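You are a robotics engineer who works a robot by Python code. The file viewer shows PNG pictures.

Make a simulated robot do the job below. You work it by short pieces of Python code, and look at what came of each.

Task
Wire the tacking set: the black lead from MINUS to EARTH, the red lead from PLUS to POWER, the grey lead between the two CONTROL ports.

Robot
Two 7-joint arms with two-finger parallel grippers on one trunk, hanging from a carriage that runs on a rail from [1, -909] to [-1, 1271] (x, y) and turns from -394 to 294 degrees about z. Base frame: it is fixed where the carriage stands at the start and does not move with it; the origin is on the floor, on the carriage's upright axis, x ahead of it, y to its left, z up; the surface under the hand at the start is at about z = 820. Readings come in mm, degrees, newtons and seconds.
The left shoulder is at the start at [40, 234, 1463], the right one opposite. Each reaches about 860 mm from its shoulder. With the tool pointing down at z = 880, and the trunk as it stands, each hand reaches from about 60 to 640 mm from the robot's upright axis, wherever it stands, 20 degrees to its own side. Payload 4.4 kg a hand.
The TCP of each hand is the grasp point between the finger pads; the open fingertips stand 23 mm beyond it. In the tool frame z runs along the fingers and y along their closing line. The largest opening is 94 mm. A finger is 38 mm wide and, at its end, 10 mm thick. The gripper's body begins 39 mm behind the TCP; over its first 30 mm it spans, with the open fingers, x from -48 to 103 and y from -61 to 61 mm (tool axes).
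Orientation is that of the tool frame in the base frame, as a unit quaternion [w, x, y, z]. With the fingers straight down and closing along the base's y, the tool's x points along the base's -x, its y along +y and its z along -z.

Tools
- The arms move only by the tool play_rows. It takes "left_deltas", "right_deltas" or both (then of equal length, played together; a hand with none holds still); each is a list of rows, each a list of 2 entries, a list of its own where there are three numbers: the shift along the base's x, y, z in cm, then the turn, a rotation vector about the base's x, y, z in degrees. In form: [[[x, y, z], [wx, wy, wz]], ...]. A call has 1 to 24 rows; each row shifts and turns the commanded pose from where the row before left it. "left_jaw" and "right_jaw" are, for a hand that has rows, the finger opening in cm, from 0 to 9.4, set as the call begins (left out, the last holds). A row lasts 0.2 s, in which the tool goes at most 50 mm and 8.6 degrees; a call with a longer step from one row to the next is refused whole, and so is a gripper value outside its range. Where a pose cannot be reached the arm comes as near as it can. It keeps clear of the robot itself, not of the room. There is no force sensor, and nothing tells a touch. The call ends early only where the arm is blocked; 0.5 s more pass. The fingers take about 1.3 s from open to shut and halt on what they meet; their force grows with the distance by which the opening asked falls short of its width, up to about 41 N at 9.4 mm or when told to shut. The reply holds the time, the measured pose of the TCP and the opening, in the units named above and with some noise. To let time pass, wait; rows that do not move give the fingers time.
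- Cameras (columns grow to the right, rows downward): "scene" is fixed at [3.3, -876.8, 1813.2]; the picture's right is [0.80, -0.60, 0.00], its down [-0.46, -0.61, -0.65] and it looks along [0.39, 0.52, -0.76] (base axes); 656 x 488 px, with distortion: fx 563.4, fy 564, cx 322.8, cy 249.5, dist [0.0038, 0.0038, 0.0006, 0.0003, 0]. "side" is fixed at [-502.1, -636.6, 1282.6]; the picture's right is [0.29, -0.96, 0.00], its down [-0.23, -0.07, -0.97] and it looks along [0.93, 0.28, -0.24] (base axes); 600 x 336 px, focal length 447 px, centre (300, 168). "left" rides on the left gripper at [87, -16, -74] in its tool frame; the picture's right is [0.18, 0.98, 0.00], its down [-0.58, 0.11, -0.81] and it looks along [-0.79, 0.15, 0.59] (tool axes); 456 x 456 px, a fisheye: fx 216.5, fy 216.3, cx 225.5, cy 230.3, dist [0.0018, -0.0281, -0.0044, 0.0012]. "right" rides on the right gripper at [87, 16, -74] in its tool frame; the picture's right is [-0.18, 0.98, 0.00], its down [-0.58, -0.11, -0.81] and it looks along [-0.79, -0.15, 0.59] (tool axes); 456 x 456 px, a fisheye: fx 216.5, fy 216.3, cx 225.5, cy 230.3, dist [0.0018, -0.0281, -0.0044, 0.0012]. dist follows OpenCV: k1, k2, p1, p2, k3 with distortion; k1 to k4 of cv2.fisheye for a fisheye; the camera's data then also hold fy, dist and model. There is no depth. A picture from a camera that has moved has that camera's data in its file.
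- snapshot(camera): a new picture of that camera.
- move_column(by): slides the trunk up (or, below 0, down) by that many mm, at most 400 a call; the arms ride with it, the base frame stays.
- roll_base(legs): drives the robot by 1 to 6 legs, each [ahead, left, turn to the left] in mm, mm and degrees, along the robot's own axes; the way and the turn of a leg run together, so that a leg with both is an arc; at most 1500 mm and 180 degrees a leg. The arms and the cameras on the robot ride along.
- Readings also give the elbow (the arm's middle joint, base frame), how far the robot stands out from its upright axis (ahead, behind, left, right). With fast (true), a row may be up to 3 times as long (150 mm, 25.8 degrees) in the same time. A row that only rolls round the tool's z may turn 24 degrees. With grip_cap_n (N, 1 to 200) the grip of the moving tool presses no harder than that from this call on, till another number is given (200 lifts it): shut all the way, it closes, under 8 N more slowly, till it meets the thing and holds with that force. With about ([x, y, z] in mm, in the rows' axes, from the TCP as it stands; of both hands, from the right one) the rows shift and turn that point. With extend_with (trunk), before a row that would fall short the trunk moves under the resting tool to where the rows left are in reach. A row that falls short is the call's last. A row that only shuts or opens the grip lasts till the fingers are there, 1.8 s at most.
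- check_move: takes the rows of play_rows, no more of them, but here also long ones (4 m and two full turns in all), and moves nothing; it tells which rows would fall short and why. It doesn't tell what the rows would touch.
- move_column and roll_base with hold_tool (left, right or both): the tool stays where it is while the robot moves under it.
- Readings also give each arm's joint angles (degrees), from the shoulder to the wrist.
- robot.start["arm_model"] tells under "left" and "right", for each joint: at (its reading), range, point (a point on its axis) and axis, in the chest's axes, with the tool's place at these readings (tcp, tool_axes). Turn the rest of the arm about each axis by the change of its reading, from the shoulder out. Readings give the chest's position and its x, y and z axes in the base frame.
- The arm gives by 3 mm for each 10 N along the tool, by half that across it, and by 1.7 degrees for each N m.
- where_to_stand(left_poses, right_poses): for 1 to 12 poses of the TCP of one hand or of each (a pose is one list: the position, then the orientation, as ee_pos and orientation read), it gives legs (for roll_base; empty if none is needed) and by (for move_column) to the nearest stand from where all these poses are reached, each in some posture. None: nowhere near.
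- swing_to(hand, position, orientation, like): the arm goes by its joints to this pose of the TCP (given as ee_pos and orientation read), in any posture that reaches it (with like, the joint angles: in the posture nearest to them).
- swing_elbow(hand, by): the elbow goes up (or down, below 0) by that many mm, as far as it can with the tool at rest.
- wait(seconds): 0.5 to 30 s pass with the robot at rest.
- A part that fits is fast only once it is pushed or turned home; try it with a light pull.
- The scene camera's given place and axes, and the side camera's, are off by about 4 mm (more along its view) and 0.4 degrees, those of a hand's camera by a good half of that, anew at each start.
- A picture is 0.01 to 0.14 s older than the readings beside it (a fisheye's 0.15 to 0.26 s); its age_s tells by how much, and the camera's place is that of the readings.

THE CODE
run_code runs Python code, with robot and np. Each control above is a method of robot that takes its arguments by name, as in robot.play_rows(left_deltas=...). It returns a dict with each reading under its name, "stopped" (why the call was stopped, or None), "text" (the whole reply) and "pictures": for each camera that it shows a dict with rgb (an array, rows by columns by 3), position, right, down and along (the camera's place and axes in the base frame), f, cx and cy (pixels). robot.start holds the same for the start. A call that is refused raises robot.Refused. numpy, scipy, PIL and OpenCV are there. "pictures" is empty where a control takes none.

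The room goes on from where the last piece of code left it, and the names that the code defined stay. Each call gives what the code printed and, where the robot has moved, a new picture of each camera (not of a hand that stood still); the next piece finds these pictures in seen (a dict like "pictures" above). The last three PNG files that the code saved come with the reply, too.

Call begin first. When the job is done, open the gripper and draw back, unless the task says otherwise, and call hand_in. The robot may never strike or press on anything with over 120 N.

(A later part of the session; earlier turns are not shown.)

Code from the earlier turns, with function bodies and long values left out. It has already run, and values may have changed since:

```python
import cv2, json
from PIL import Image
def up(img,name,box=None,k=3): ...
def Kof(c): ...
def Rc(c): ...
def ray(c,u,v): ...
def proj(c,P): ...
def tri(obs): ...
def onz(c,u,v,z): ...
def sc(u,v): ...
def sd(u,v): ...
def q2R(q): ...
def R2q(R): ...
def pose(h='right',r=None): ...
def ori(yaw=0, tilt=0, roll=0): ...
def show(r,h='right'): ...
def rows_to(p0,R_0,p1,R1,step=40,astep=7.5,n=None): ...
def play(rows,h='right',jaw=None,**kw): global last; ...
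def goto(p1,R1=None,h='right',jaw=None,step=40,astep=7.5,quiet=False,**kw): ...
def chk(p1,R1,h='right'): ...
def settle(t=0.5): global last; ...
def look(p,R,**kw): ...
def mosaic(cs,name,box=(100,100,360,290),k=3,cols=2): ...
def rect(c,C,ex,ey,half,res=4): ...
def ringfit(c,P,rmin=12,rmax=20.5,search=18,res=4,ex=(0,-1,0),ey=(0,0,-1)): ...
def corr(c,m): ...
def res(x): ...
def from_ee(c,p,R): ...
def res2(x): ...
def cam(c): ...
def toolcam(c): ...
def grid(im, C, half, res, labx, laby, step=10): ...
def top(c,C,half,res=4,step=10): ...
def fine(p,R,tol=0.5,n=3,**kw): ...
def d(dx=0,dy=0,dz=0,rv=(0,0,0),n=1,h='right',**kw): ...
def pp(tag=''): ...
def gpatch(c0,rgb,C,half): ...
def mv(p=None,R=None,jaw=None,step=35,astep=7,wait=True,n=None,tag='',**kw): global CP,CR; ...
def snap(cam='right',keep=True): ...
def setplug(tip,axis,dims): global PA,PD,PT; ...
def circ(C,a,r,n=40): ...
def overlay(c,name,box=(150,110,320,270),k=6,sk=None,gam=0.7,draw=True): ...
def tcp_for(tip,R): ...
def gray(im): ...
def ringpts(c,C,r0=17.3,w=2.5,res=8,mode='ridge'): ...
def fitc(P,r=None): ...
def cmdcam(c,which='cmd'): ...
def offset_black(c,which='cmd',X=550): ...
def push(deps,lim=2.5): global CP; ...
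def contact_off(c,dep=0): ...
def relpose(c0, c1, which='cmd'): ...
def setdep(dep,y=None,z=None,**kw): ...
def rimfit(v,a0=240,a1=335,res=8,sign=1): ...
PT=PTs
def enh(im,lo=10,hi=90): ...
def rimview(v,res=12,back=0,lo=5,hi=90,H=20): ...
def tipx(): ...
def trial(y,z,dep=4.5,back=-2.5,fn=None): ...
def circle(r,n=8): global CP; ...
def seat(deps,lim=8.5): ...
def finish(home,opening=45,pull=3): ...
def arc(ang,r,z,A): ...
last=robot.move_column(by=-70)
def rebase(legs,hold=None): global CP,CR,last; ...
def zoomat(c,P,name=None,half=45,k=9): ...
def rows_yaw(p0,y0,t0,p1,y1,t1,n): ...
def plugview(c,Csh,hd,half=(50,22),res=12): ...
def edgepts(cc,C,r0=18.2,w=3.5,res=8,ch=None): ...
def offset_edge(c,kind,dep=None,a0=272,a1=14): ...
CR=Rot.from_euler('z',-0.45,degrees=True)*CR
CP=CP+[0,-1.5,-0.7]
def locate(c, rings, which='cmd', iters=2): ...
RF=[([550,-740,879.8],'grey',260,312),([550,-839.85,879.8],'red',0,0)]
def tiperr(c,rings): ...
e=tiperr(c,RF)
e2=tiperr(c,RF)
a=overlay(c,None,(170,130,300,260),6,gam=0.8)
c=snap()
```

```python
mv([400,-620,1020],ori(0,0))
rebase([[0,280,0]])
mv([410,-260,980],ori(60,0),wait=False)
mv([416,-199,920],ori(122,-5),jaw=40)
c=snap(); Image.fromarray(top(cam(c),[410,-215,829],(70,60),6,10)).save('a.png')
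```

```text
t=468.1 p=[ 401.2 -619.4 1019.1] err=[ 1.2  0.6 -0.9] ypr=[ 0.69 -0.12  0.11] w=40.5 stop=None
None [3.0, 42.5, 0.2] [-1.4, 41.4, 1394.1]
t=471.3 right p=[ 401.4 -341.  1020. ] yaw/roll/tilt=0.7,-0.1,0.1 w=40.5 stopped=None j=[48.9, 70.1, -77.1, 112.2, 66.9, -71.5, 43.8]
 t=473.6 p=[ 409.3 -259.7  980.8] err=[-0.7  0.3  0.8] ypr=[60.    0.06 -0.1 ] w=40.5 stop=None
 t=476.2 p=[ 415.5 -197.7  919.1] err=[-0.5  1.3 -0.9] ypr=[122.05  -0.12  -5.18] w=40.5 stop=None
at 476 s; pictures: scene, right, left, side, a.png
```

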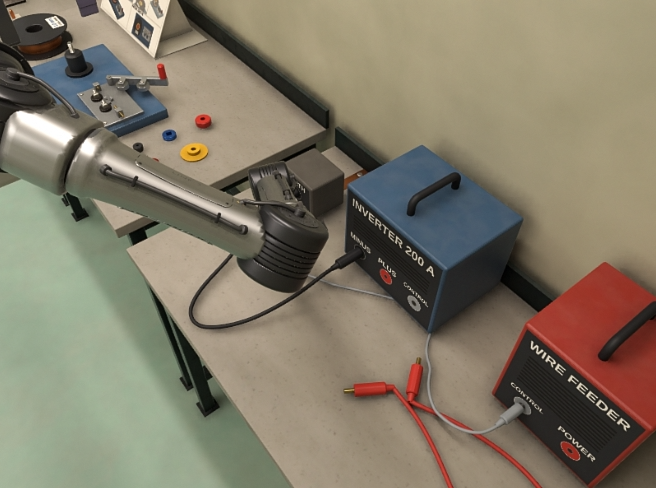

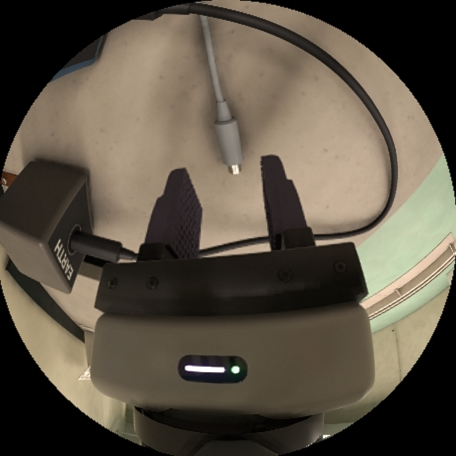

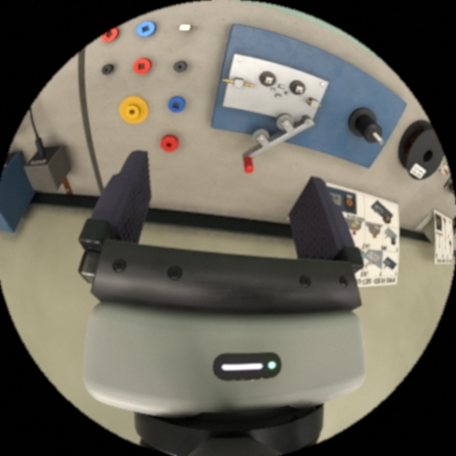

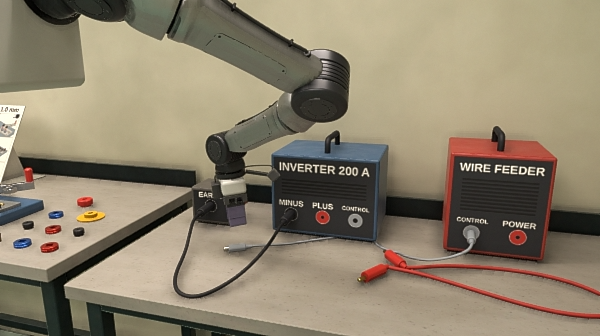

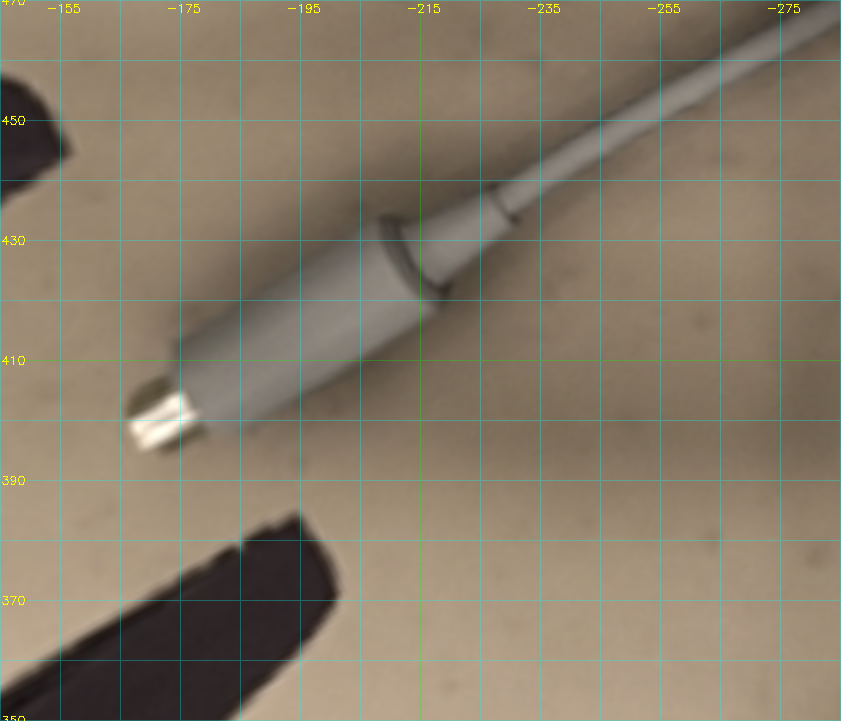

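```python
mv([411,-189,865],ori(121.5,-5),step=20,wait=False); mv([411,-189,846.3],step=6)
mv(jaw=0,grip_cap_n=20); settle(.5); pp()
mv(CP+[0,-3,5],step=4,wait=False)
mv([352,-246,851],ori(135,-5),step=10)
mv([352,-246,846.3],step=4)
c=snap(); up(c['rgb'],'b.png',(60,0,400,270),3)
mv(jaw=29,grip_cap_n=200); settle(.5)
mv(CP+[-3,5,70],step=15)
mv([400,-290,980],ori(60,0),wait=False,jaw=60)
mv([450,-335,960],ori(-20,0),wait=False)
mv([456,-328.4,935],ori(-70,-20))
c=snap(); Image.fromarray(top(cam(c),[440,-320,822.5],(90,110),4.5,10)).save('a.png')
```

```text
t=477.2 p=[ 409.9 -190.1  864.3] err=[-1.1 -1.1 -0.7] ypr=[121.54  -0.08  -5.08] w=40.5 stop=None
 t=479.0 p=[ 412.1 -188.7  846.6] err=[1.1 0.3 0.3] ypr=[121.54  -0.08  -5.08] w=40.5 stop=None
 t=481.0 p=[ 412.1 -188.7  846.6] err=[1.1 0.3 0.3] ypr=[121.64  -0.03  -5.23] w=17.5 stop=None
 481.5 [ 412.1 -188.7  846.6] [121.64  -0.03  -5.23] 17.5 [-0.5, 43.1, 1392.7] None
 t=482.3 p=[ 410.  -192.9  850. ] err=[-1.  -0.9 -1.3] ypr=[121.39  -0.19  -5.02] w=17.5 stop=None
 t=484.8 p=[ 351.9 -246.7  851.3] err=[-0.1 -0.7  0.3] ypr=[134.68  -0.22  -5.  ] w=17.5 stop=None
 t=485.9 p=[ 351.8 -245.7  846.6] err=[-0.2  0.3  0.3] ypr=[134.68  -0.22  -5.  ] w=17.5 stop=None
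 t=487.2 p=[ 351.4 -247.7  846.4] err=[-0.6 -1.7  0.1] ypr=[134.68  -0.22  -5.  ] w=28.8 stop=None
 t=489.6 p=[ 347.9 -242.5  915.5] err=[-1.1 -1.5 -0.8] ypr=[134.68  -0.22  -5.  ] w=28.8 stop=None
 t=492.2 p=[ 400.2 -292.1  979.4] err=[ 0.2 -2.1 -0.6] ypr=[59.75  0.16 -0.04] w=59.5 stop=None
 t=494.9 p=[ 448.9 -336.5  960.3] err=[-1.1 -1.5  0.3] ypr=[-19.92   0.05  -0.36] w=59.5 stop=None
 t=497.5 p=[ 455.2 -329.6  934.8] err=[-0.8 -1.2 -0.2] ypr=[-70.06  -0.02 -20.11] w=59.5 stop=None
at 497 s; pictures: scene, right, side, b.png, a.png
```

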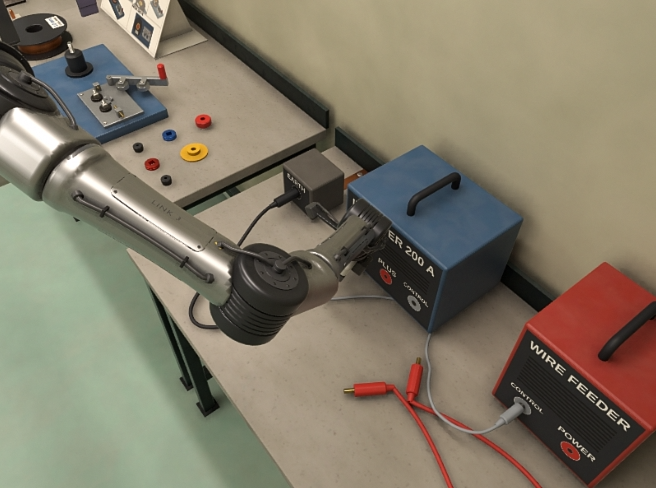

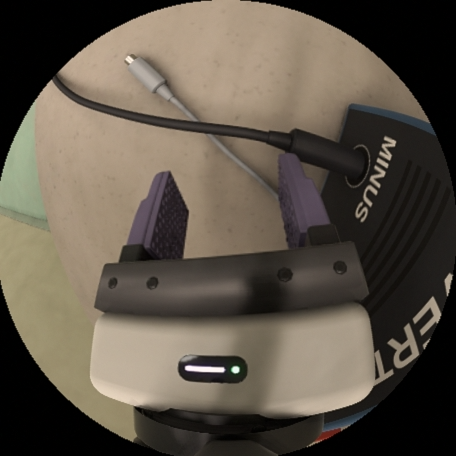

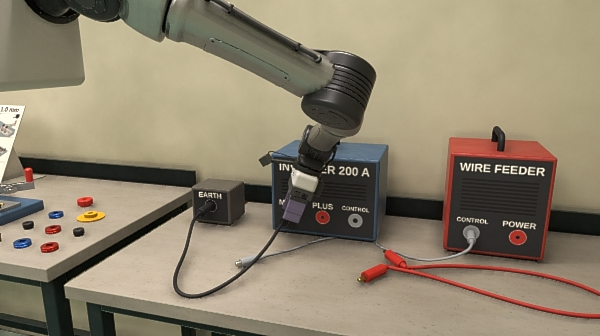

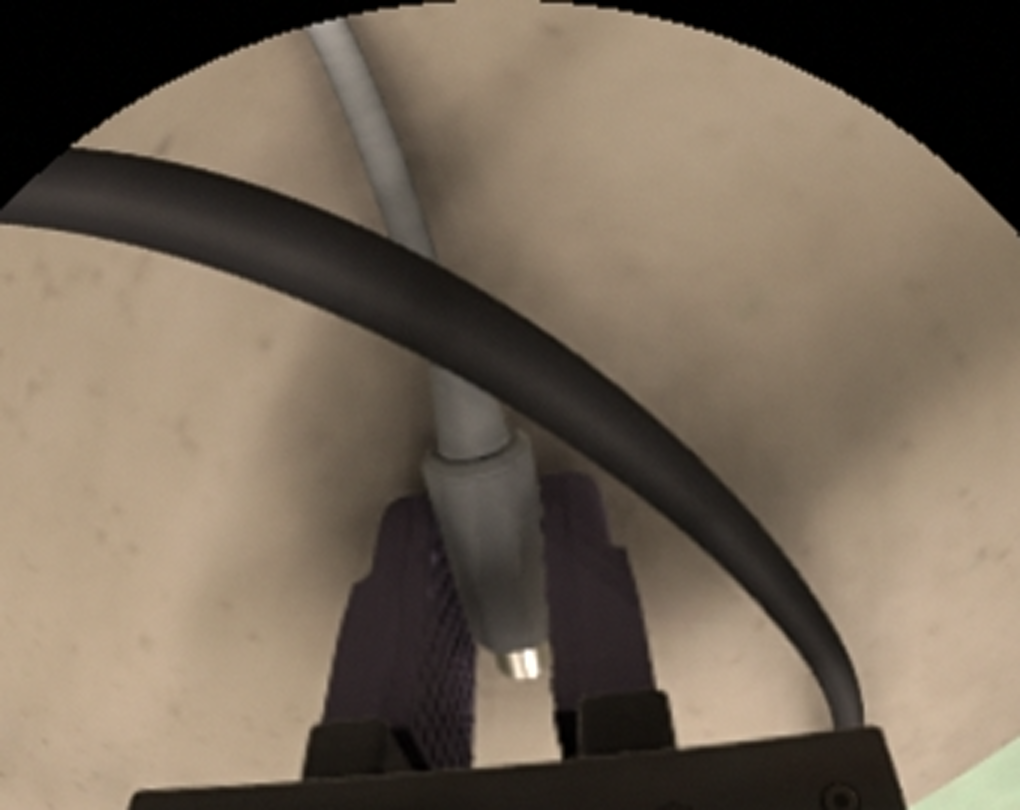

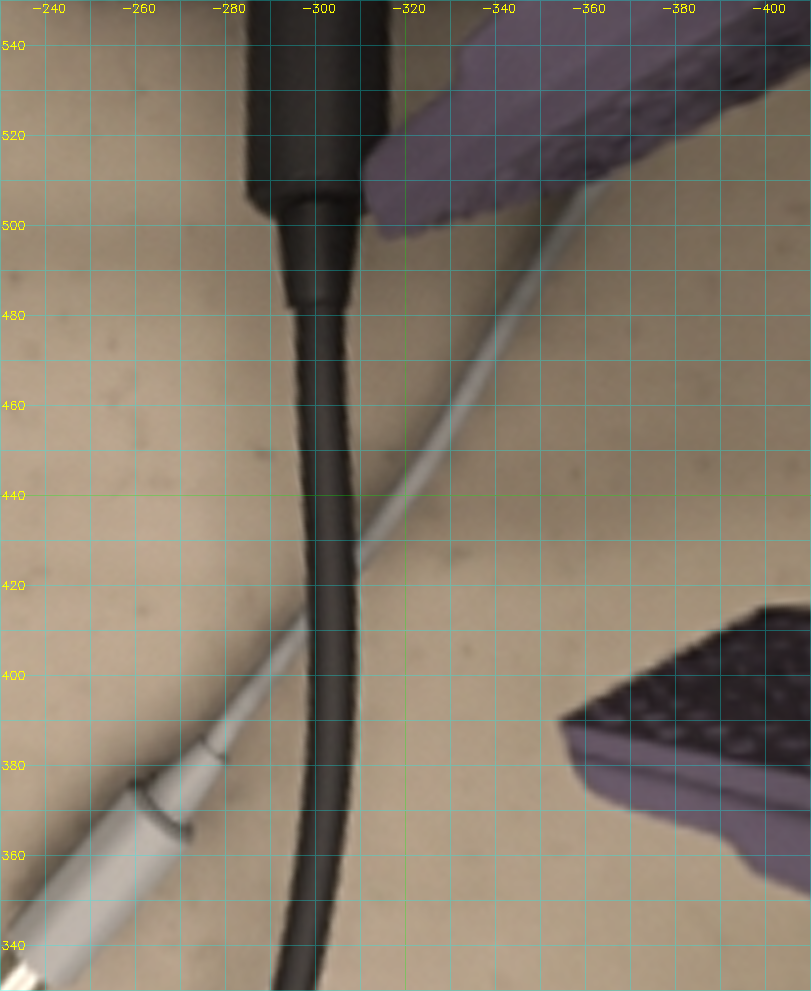

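```python
CP=CP+[-0.6,-1.0,-0.2]
mv([464,-331,890],ori(-67,-22),jaw=24,step=15); print(last['stands out'],last['robot x, y, heading'])
c=snap(); Image.fromarray(top(cam(c),[460,-330,822.5],(50,60),6,10)).save('a.png')
mv([464,-331,862],step=8); print(last['stands out'])
mv([464,-331,848.8],step=4); print(last['stands out'])
c=snap(); up(c['rgb'],'b.png',(100,60,400,280),4)
```

```text
t=499.2 p=[ 463.8 -330.8  890.4] err=[-0.2  0.2  0.4] ypr=[-67.15  -0.02 -22.12] w=23.7 stop=None
[537.0, 94.0, 679.0, 581.0] [3.0, 42.5, 0.2]
 t=500.8 p=[ 465.  -331.1  861.9] err=[ 1.  -0.1 -0.1] ypr=[-67.15  -0.02 -22.12] w=23.7 stop=None
[536.0, 94.0, 679.0, 568.0]
 t=502.7 p=[ 465.2 -332.   848.5] err=[ 1.2 -1.  -0.3] ypr=[-67.15  -0.02 -22.12] w=23.7 stop=None
[535.0, 94.0, 679.0, 560.0]
at 503 s; pictures: scene, right, side, a.png, b.png
```

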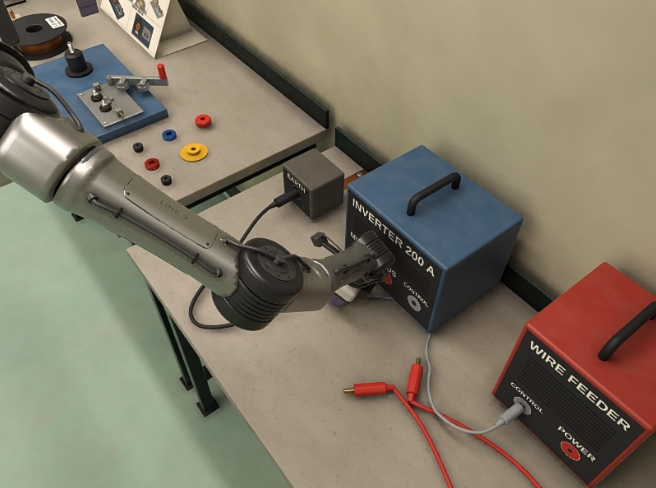

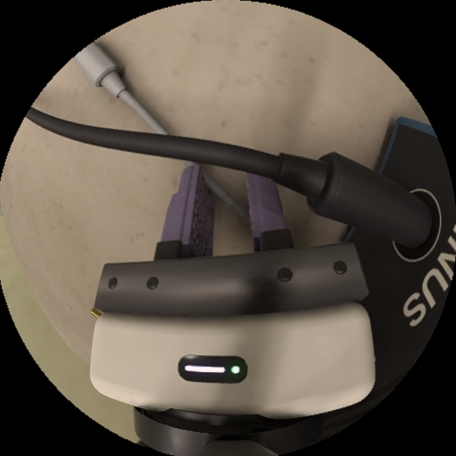

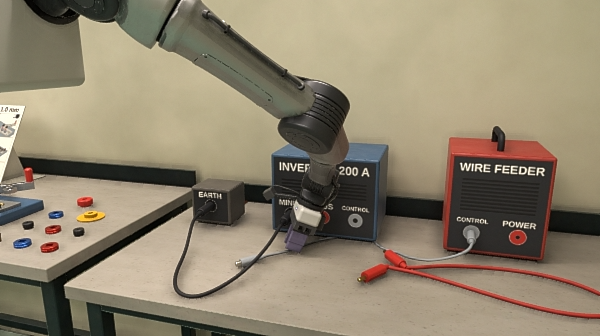

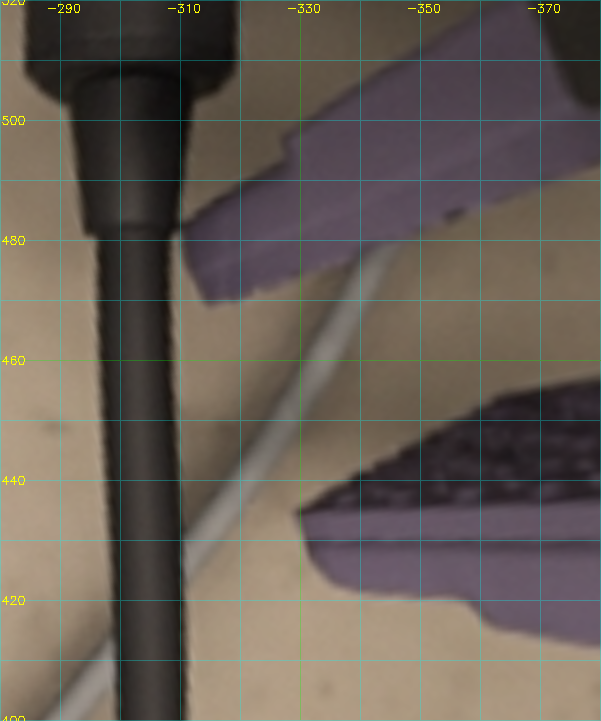

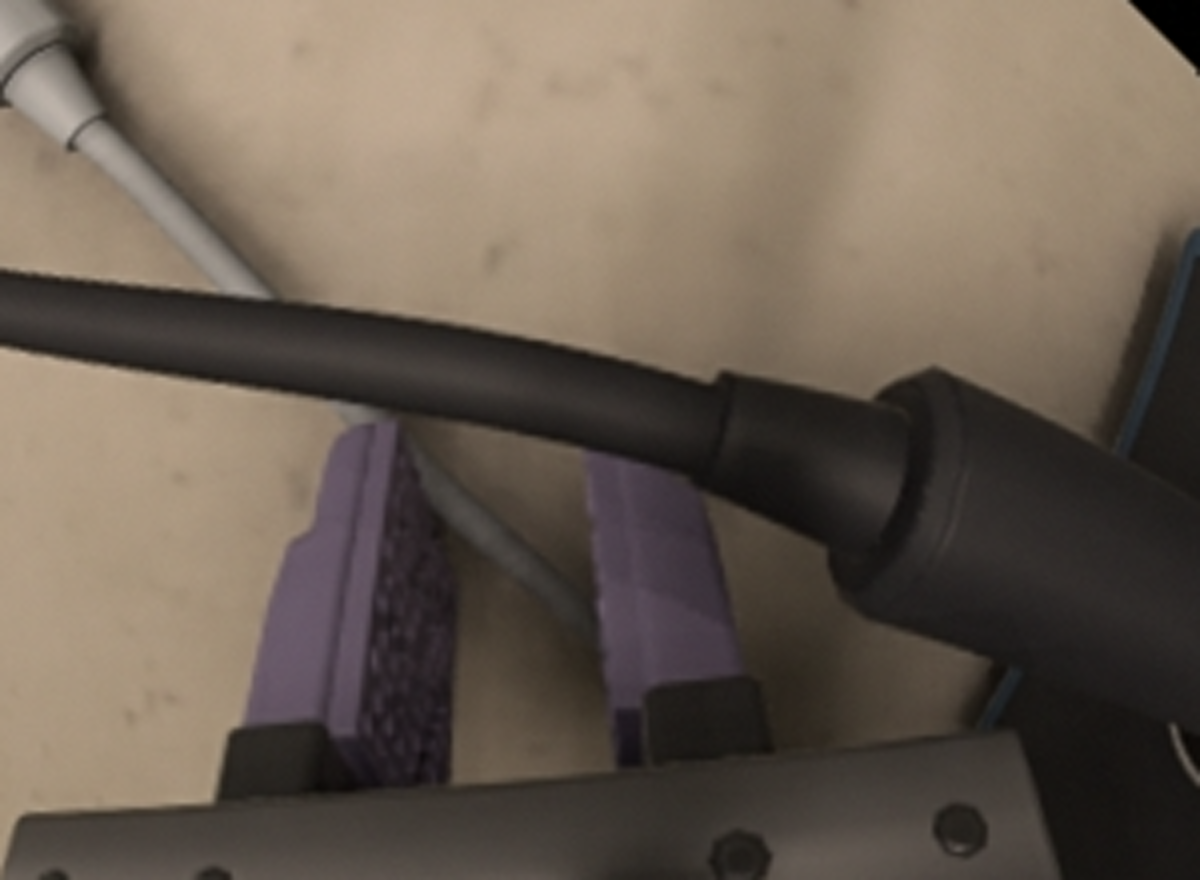

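```python
mv(jaw=0,grip_cap_n=20); settle(.5); pp()
c=snap(); up(c['rgb'],'a.png',(100,60,400,280),3)
mv([464,-350,855],ori(-67,-15),step=5); print(last['stands out'])
mv([468,-400,855],ori(-50,0),step=8); print(last['stands out'])
s1=snap('side'); up(s1['rgb'],'b.png',(160,190,440,320),5)
```

```text
t=504.5 p=[ 466.1 -331.4  850.6] err=[ 2.1 -0.4  1.8] ypr=[-66.78   0.25 -21.84] w=5.0 stop=None
 505.0 [ 466.  -331.5  850.5] [-66.77   0.18 -21.93] 5.2 [-0.4, 42.2, 1394.7] None
 t=506.7 p=[ 464.1 -350.1  854.3] err=[ 0.1 -0.1 -0.7] ypr=[-67.11  -0.12 -15.36] w=5.2 stop=None
[531.0, 94.0, 679.0, 572.0]
 t=509.2 p=[ 469.7 -401.2  854.8] err=[ 1.7 -1.2 -0.2] ypr=[-49.9   -0.05  -0.1 ] w=5.2 stop=None
[524.0, 94.0, 679.0, 584.0]
at 509 s; pictures: scene, right, side, a.png, b.png
```

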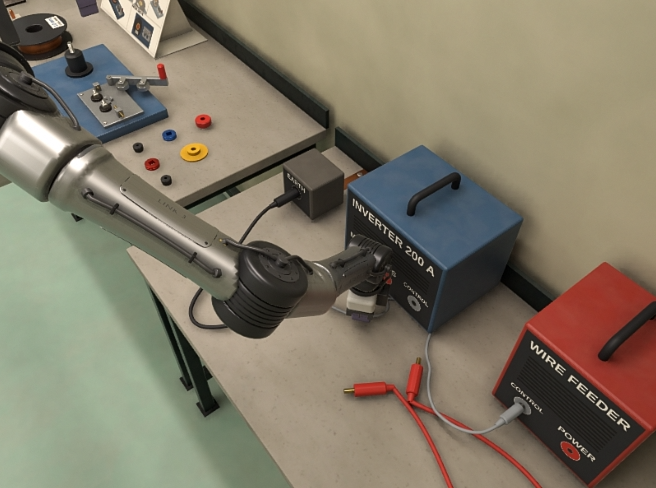

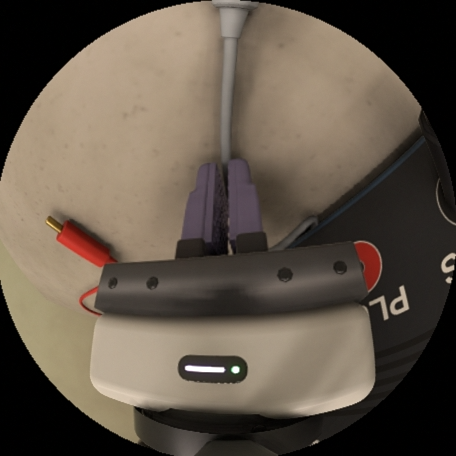

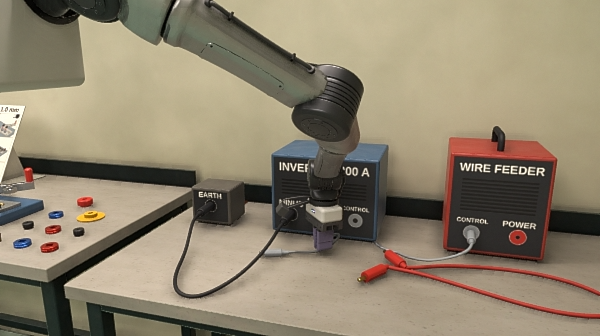

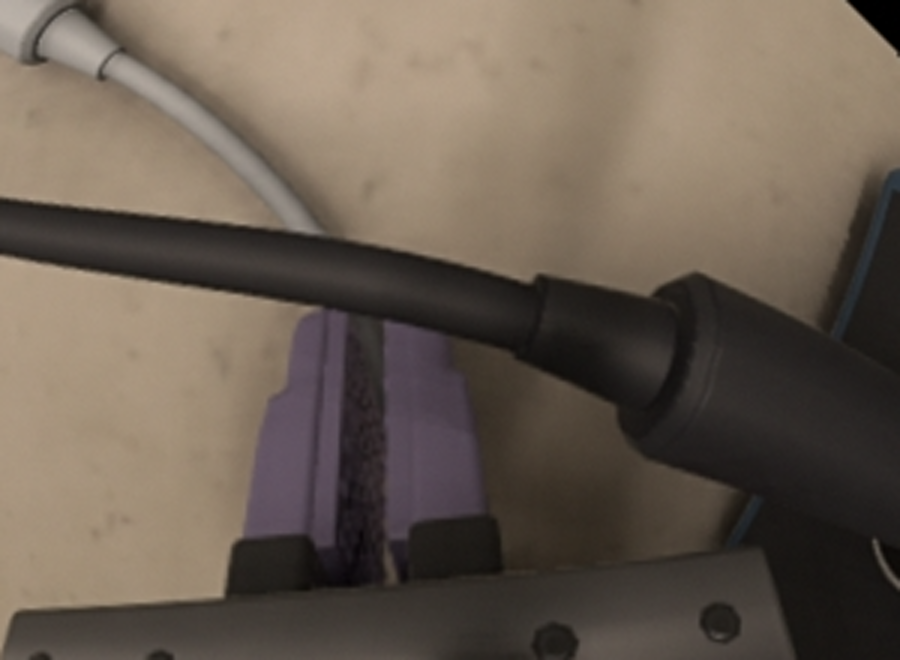

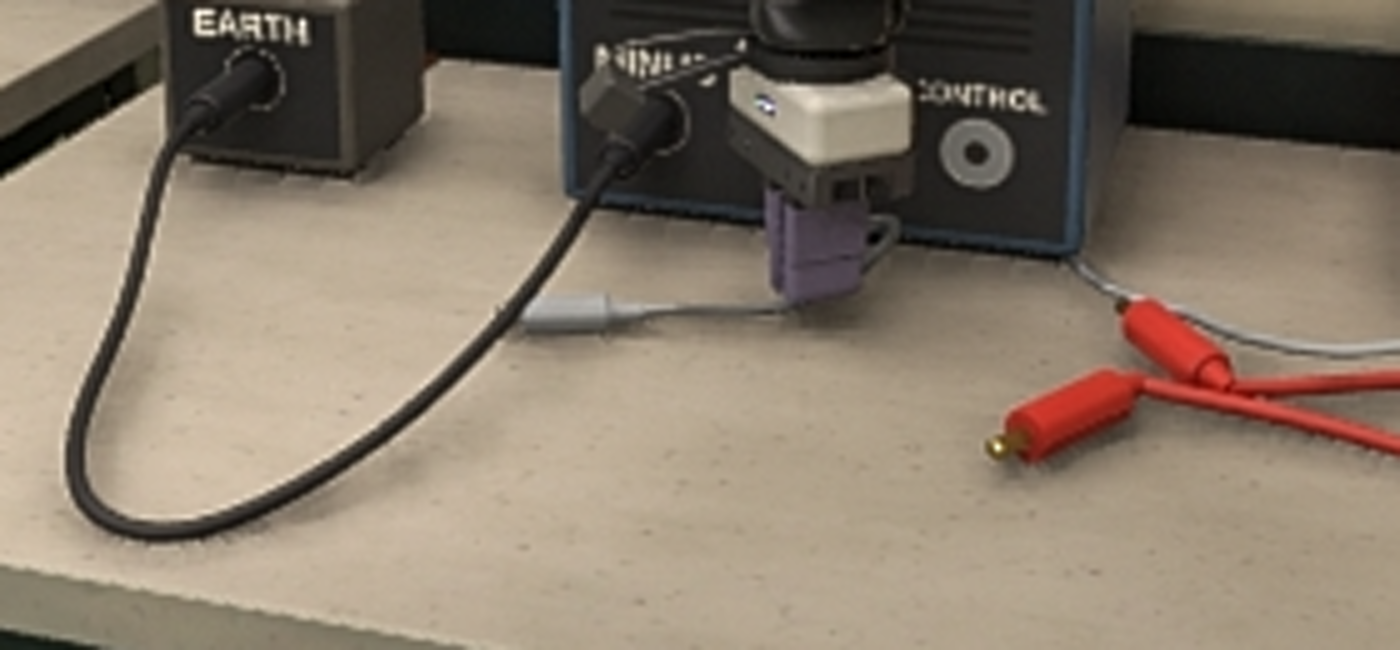

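```python
mv([464,-425,853],ori(-30,0),step=6,astep=4,wait=False)
mv([452,-420,851],ori(5,0),step=6,astep=4)
s1=snap('side')
mv([450,-420,845],step=4)
mv(jaw=40,grip_cap_n=200); settle(.5)
mv([445,-420,930],step=15)
mv([360,-420,940],ori(-40,0))
c=snap(); Image.fromarray(top(cam(c),[380,-410,829],(110,110),4.5,10)).save('a.png')
s2_=snap('side'); mosaic([s1,s2_],'b.png',(160,190,440,320),4,1)
```

```text
t=510.7 p=[ 463.7 -425.3  853.4] err=[-0.3 -0.3  0.4] ypr=[-30.27  -0.03  -0.11] w=5.2 stop=None
 t=513.6 p=[ 452.8 -420.4  853. ] err=[ 0.8 -0.4  2. ] ypr=[ 4.82 -0.1  -0.23] w=5.2 stop=None
 t=514.7 p=[ 452.  -420.6  848.9] err=[ 2.  -0.6  3.9] ypr=[ 4.7  -0.11 -0.12] w=5.2 stop=None
 t=516.4 p=[ 452.5 -424.9  848.6] err=[ 2.5 -4.9  3.6] ypr=[ 4.7  -0.22 -0.24] w=39.9 stop=None
 t=519.1 p=[ 446.7 -420.3  932. ] err=[ 1.7 -0.3  2. ] ypr=[ 4.7  -0.11 -0.12] w=40.3 stop=None
 t=521.4 p=[ 361.9 -421.2  940.8] err=[ 1.9 -1.2  0.8] ypr=[-39.88   0.07  -0.15] w=40.3 stop=None
at 521 s; pictures: scene, right, side, a.png, b.png
```

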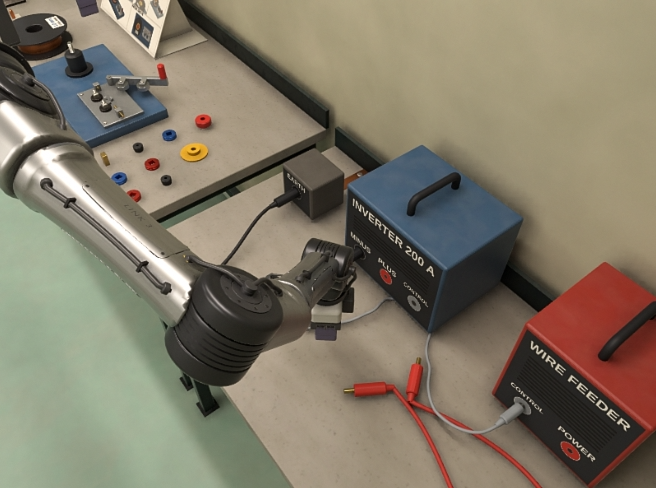

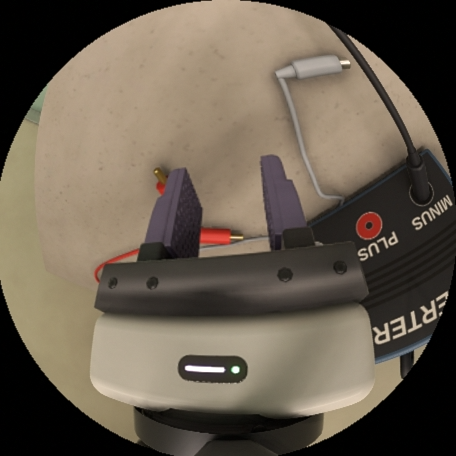

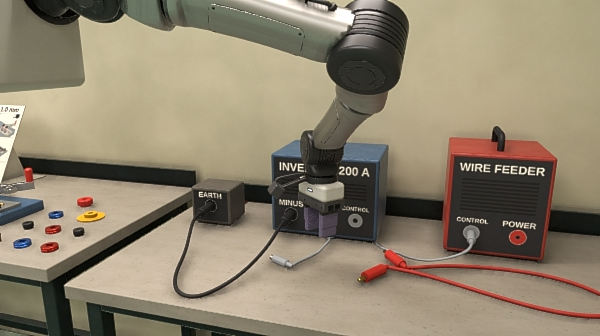

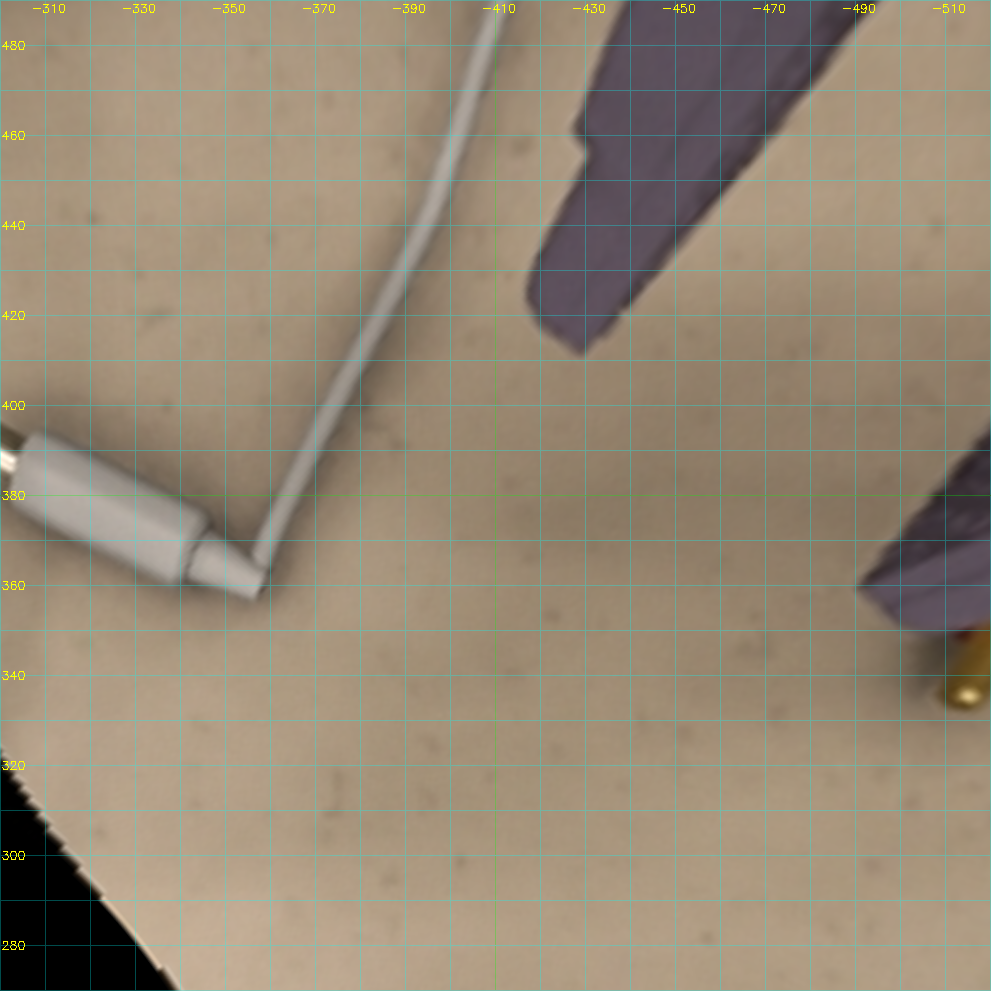

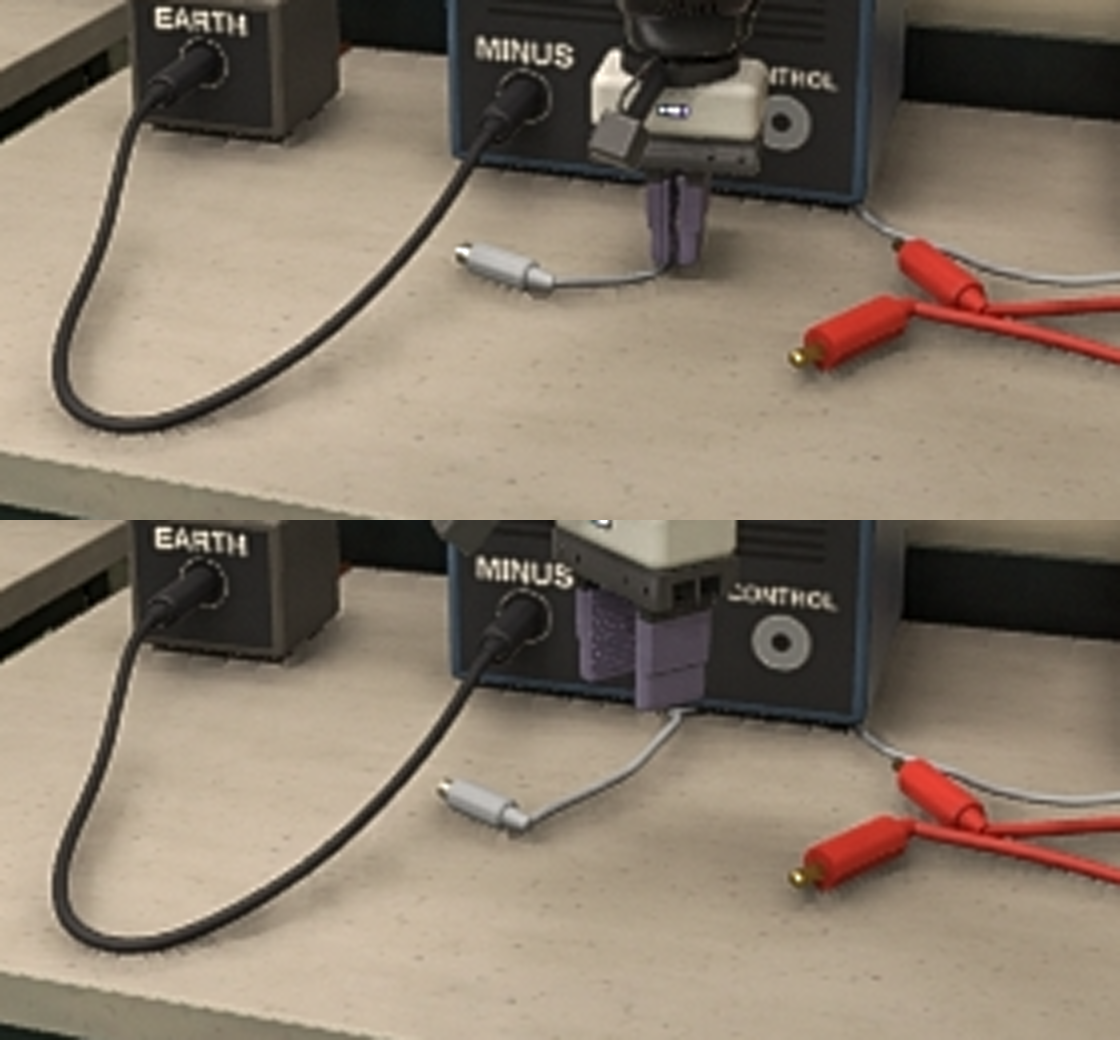

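```python
CP=CP+[1.2,-0.5,0.8]
mv([372,-333,925],ori(-117,0),jaw=31); print(last['right_joint angles'])
c=snap(); Image.fromarray(top(cam(c),[375,-330,829],(50,50),6,10)).save('a.png')
```

```text
t=524.5 p=[ 373.2 -331.6  925.1] err=[1.2 1.4 0.1] ypr=[-117.17    0.06   -0.1 ] w=31.1 stop=None
[34.3, 64.6, -73.0, 105.8, 57.1, -64.3, 162.4]
at 524 s; pictures: scene, right, side, a.png
```

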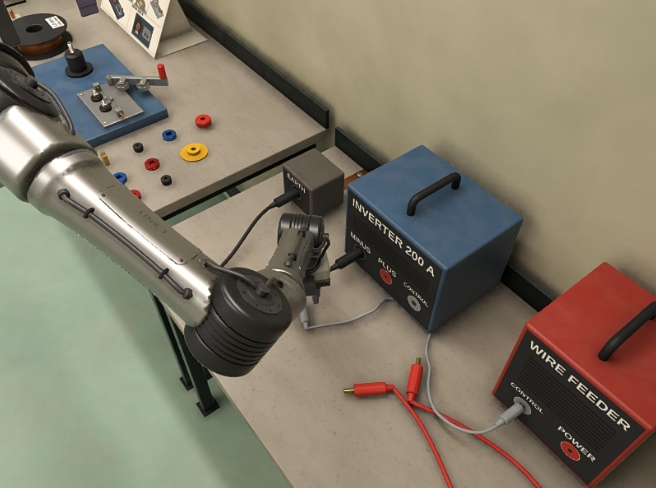

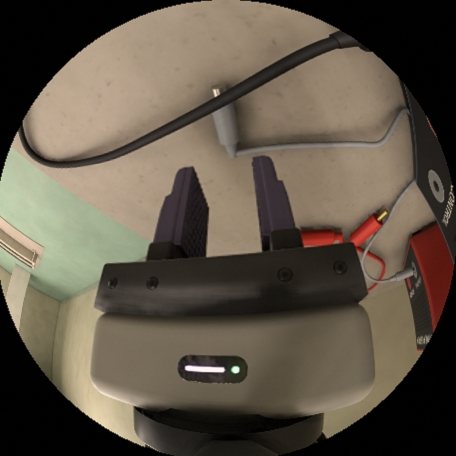

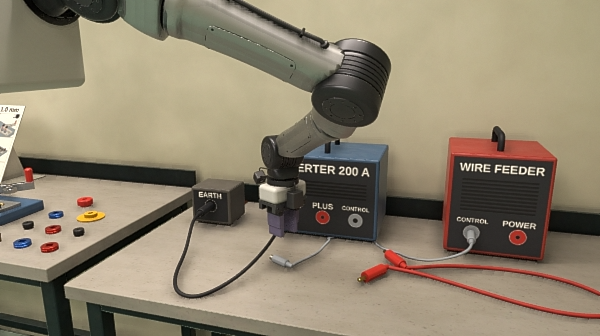

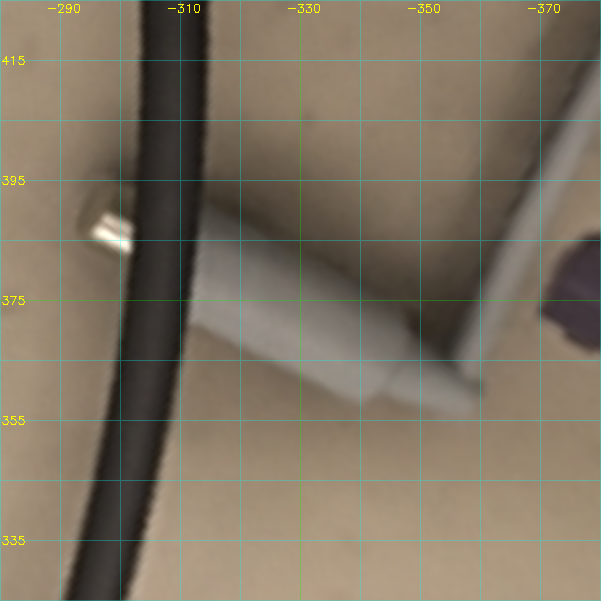

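```python
c=snap(); s=snap('scene',keep=False)
Image.fromarray(up(c['rgb'],2) if False else cv2.resize(c['rgb'],None,fx=2,fy=2,interpolation=cv2.INTER_CUBIC)).save('a.png')
Image.fromarray(cv2.resize(s['rgb'],None,fx=2,fy=2,interpolation=cv2.INTER_CUBIC)).save('b.png')
t=top(cam(c),[420,-400,830],(170,150),3,20)
Image.fromarray(t).save('c.png')
show(last)
```

```text
t=524.5 right p=[ 373.2 -331.6  925.1] yaw/roll/tilt=-117.2,0.1,-0.1 w=31.1 stopped=None j=[34.3, 64.6, -73.0, 105.8, 57.1, -64.3, 162.4]
at 524 s; pictures: a.png, b.png, c.png
```

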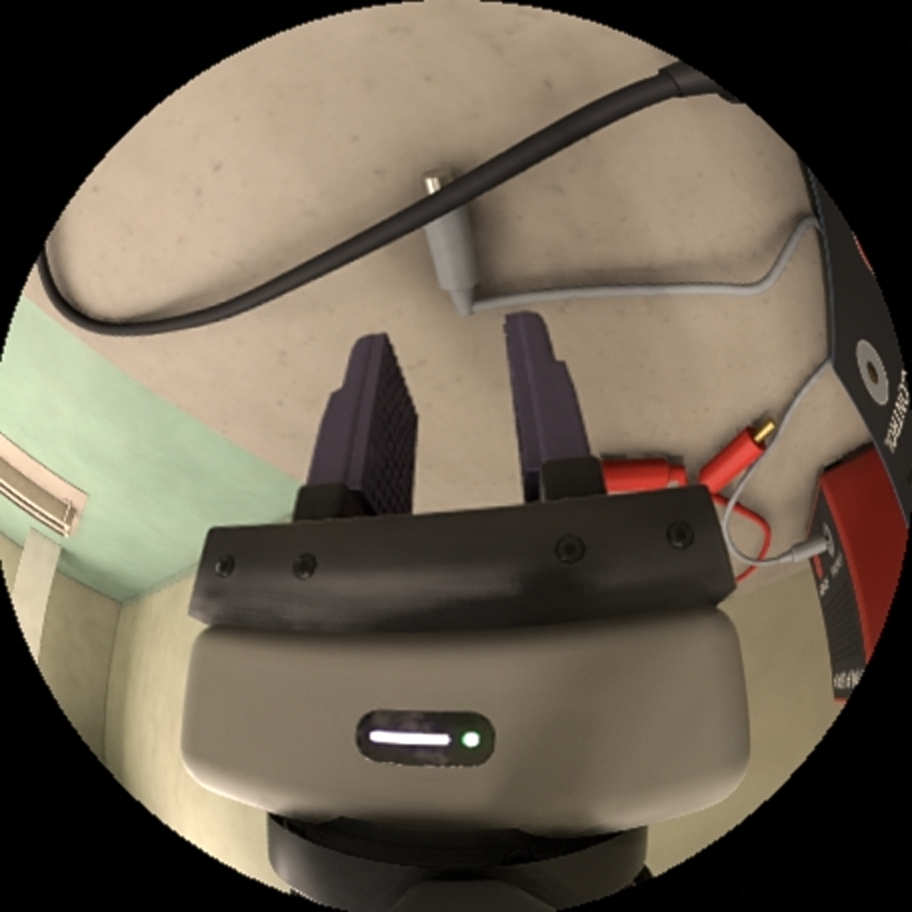

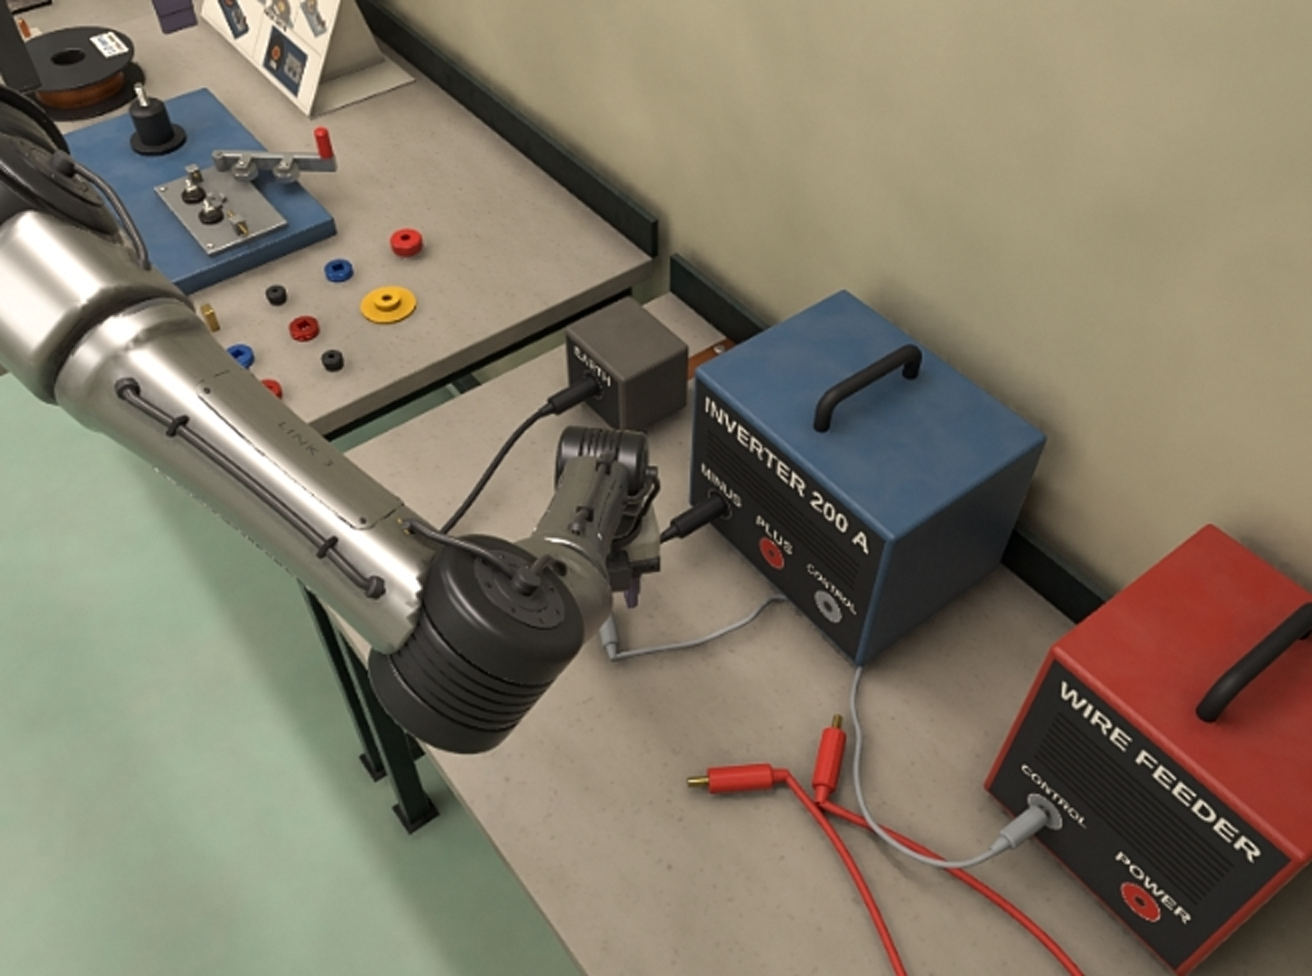

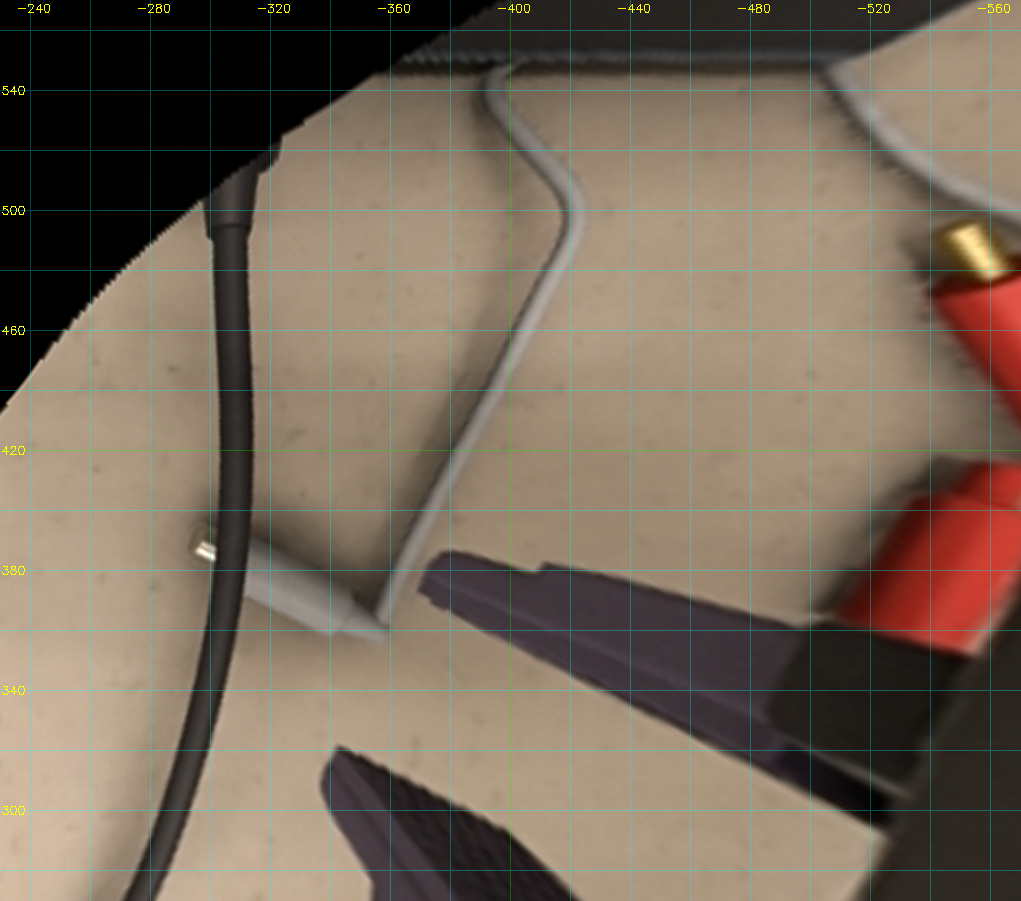

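```python
mv([370.8,-332.5,880],step=25)
c=snap()
mv([370.8,-332.5,845.5],step=12)
c1=snap()
mv(jaw=0,grip_cap_n=25); settle(1.0); pp()
c2=snap()
Image.fromarray(np.hstack([cv2.resize(x['rgb'][60:330,90:370],None,fx=2,fy=2,interpolation=cv2.INTER_CUBIC) for x in (c,c1,c2)])).save('a.png')
```

```text
t=525.8 p=[ 371.6 -332.   880.4] err=[0.8 0.5 0.4] ypr=[-117.17    0.06   -0.1 ] w=31.1 stop=None
 t=527.2 p=[ 371.3 -331.   845.8] err=[0.5 1.5 0.3] ypr=[-117.17    0.06   -0.1 ] w=31.1 stop=None
 t=529.1 p=[ 371.4 -331.1  845.9] err=[0.6 1.4 0.4] ypr=[-117.17    0.06   -0.1 ] w=17.8 stop=None
 530.1 [ 371.5 -331.1  845.9] [-117.17    0.06   -0.1 ] 17.8 [0.2, 42.3, 1392.1] None
at 530 s; pictures: scene, right, side, a.png
```

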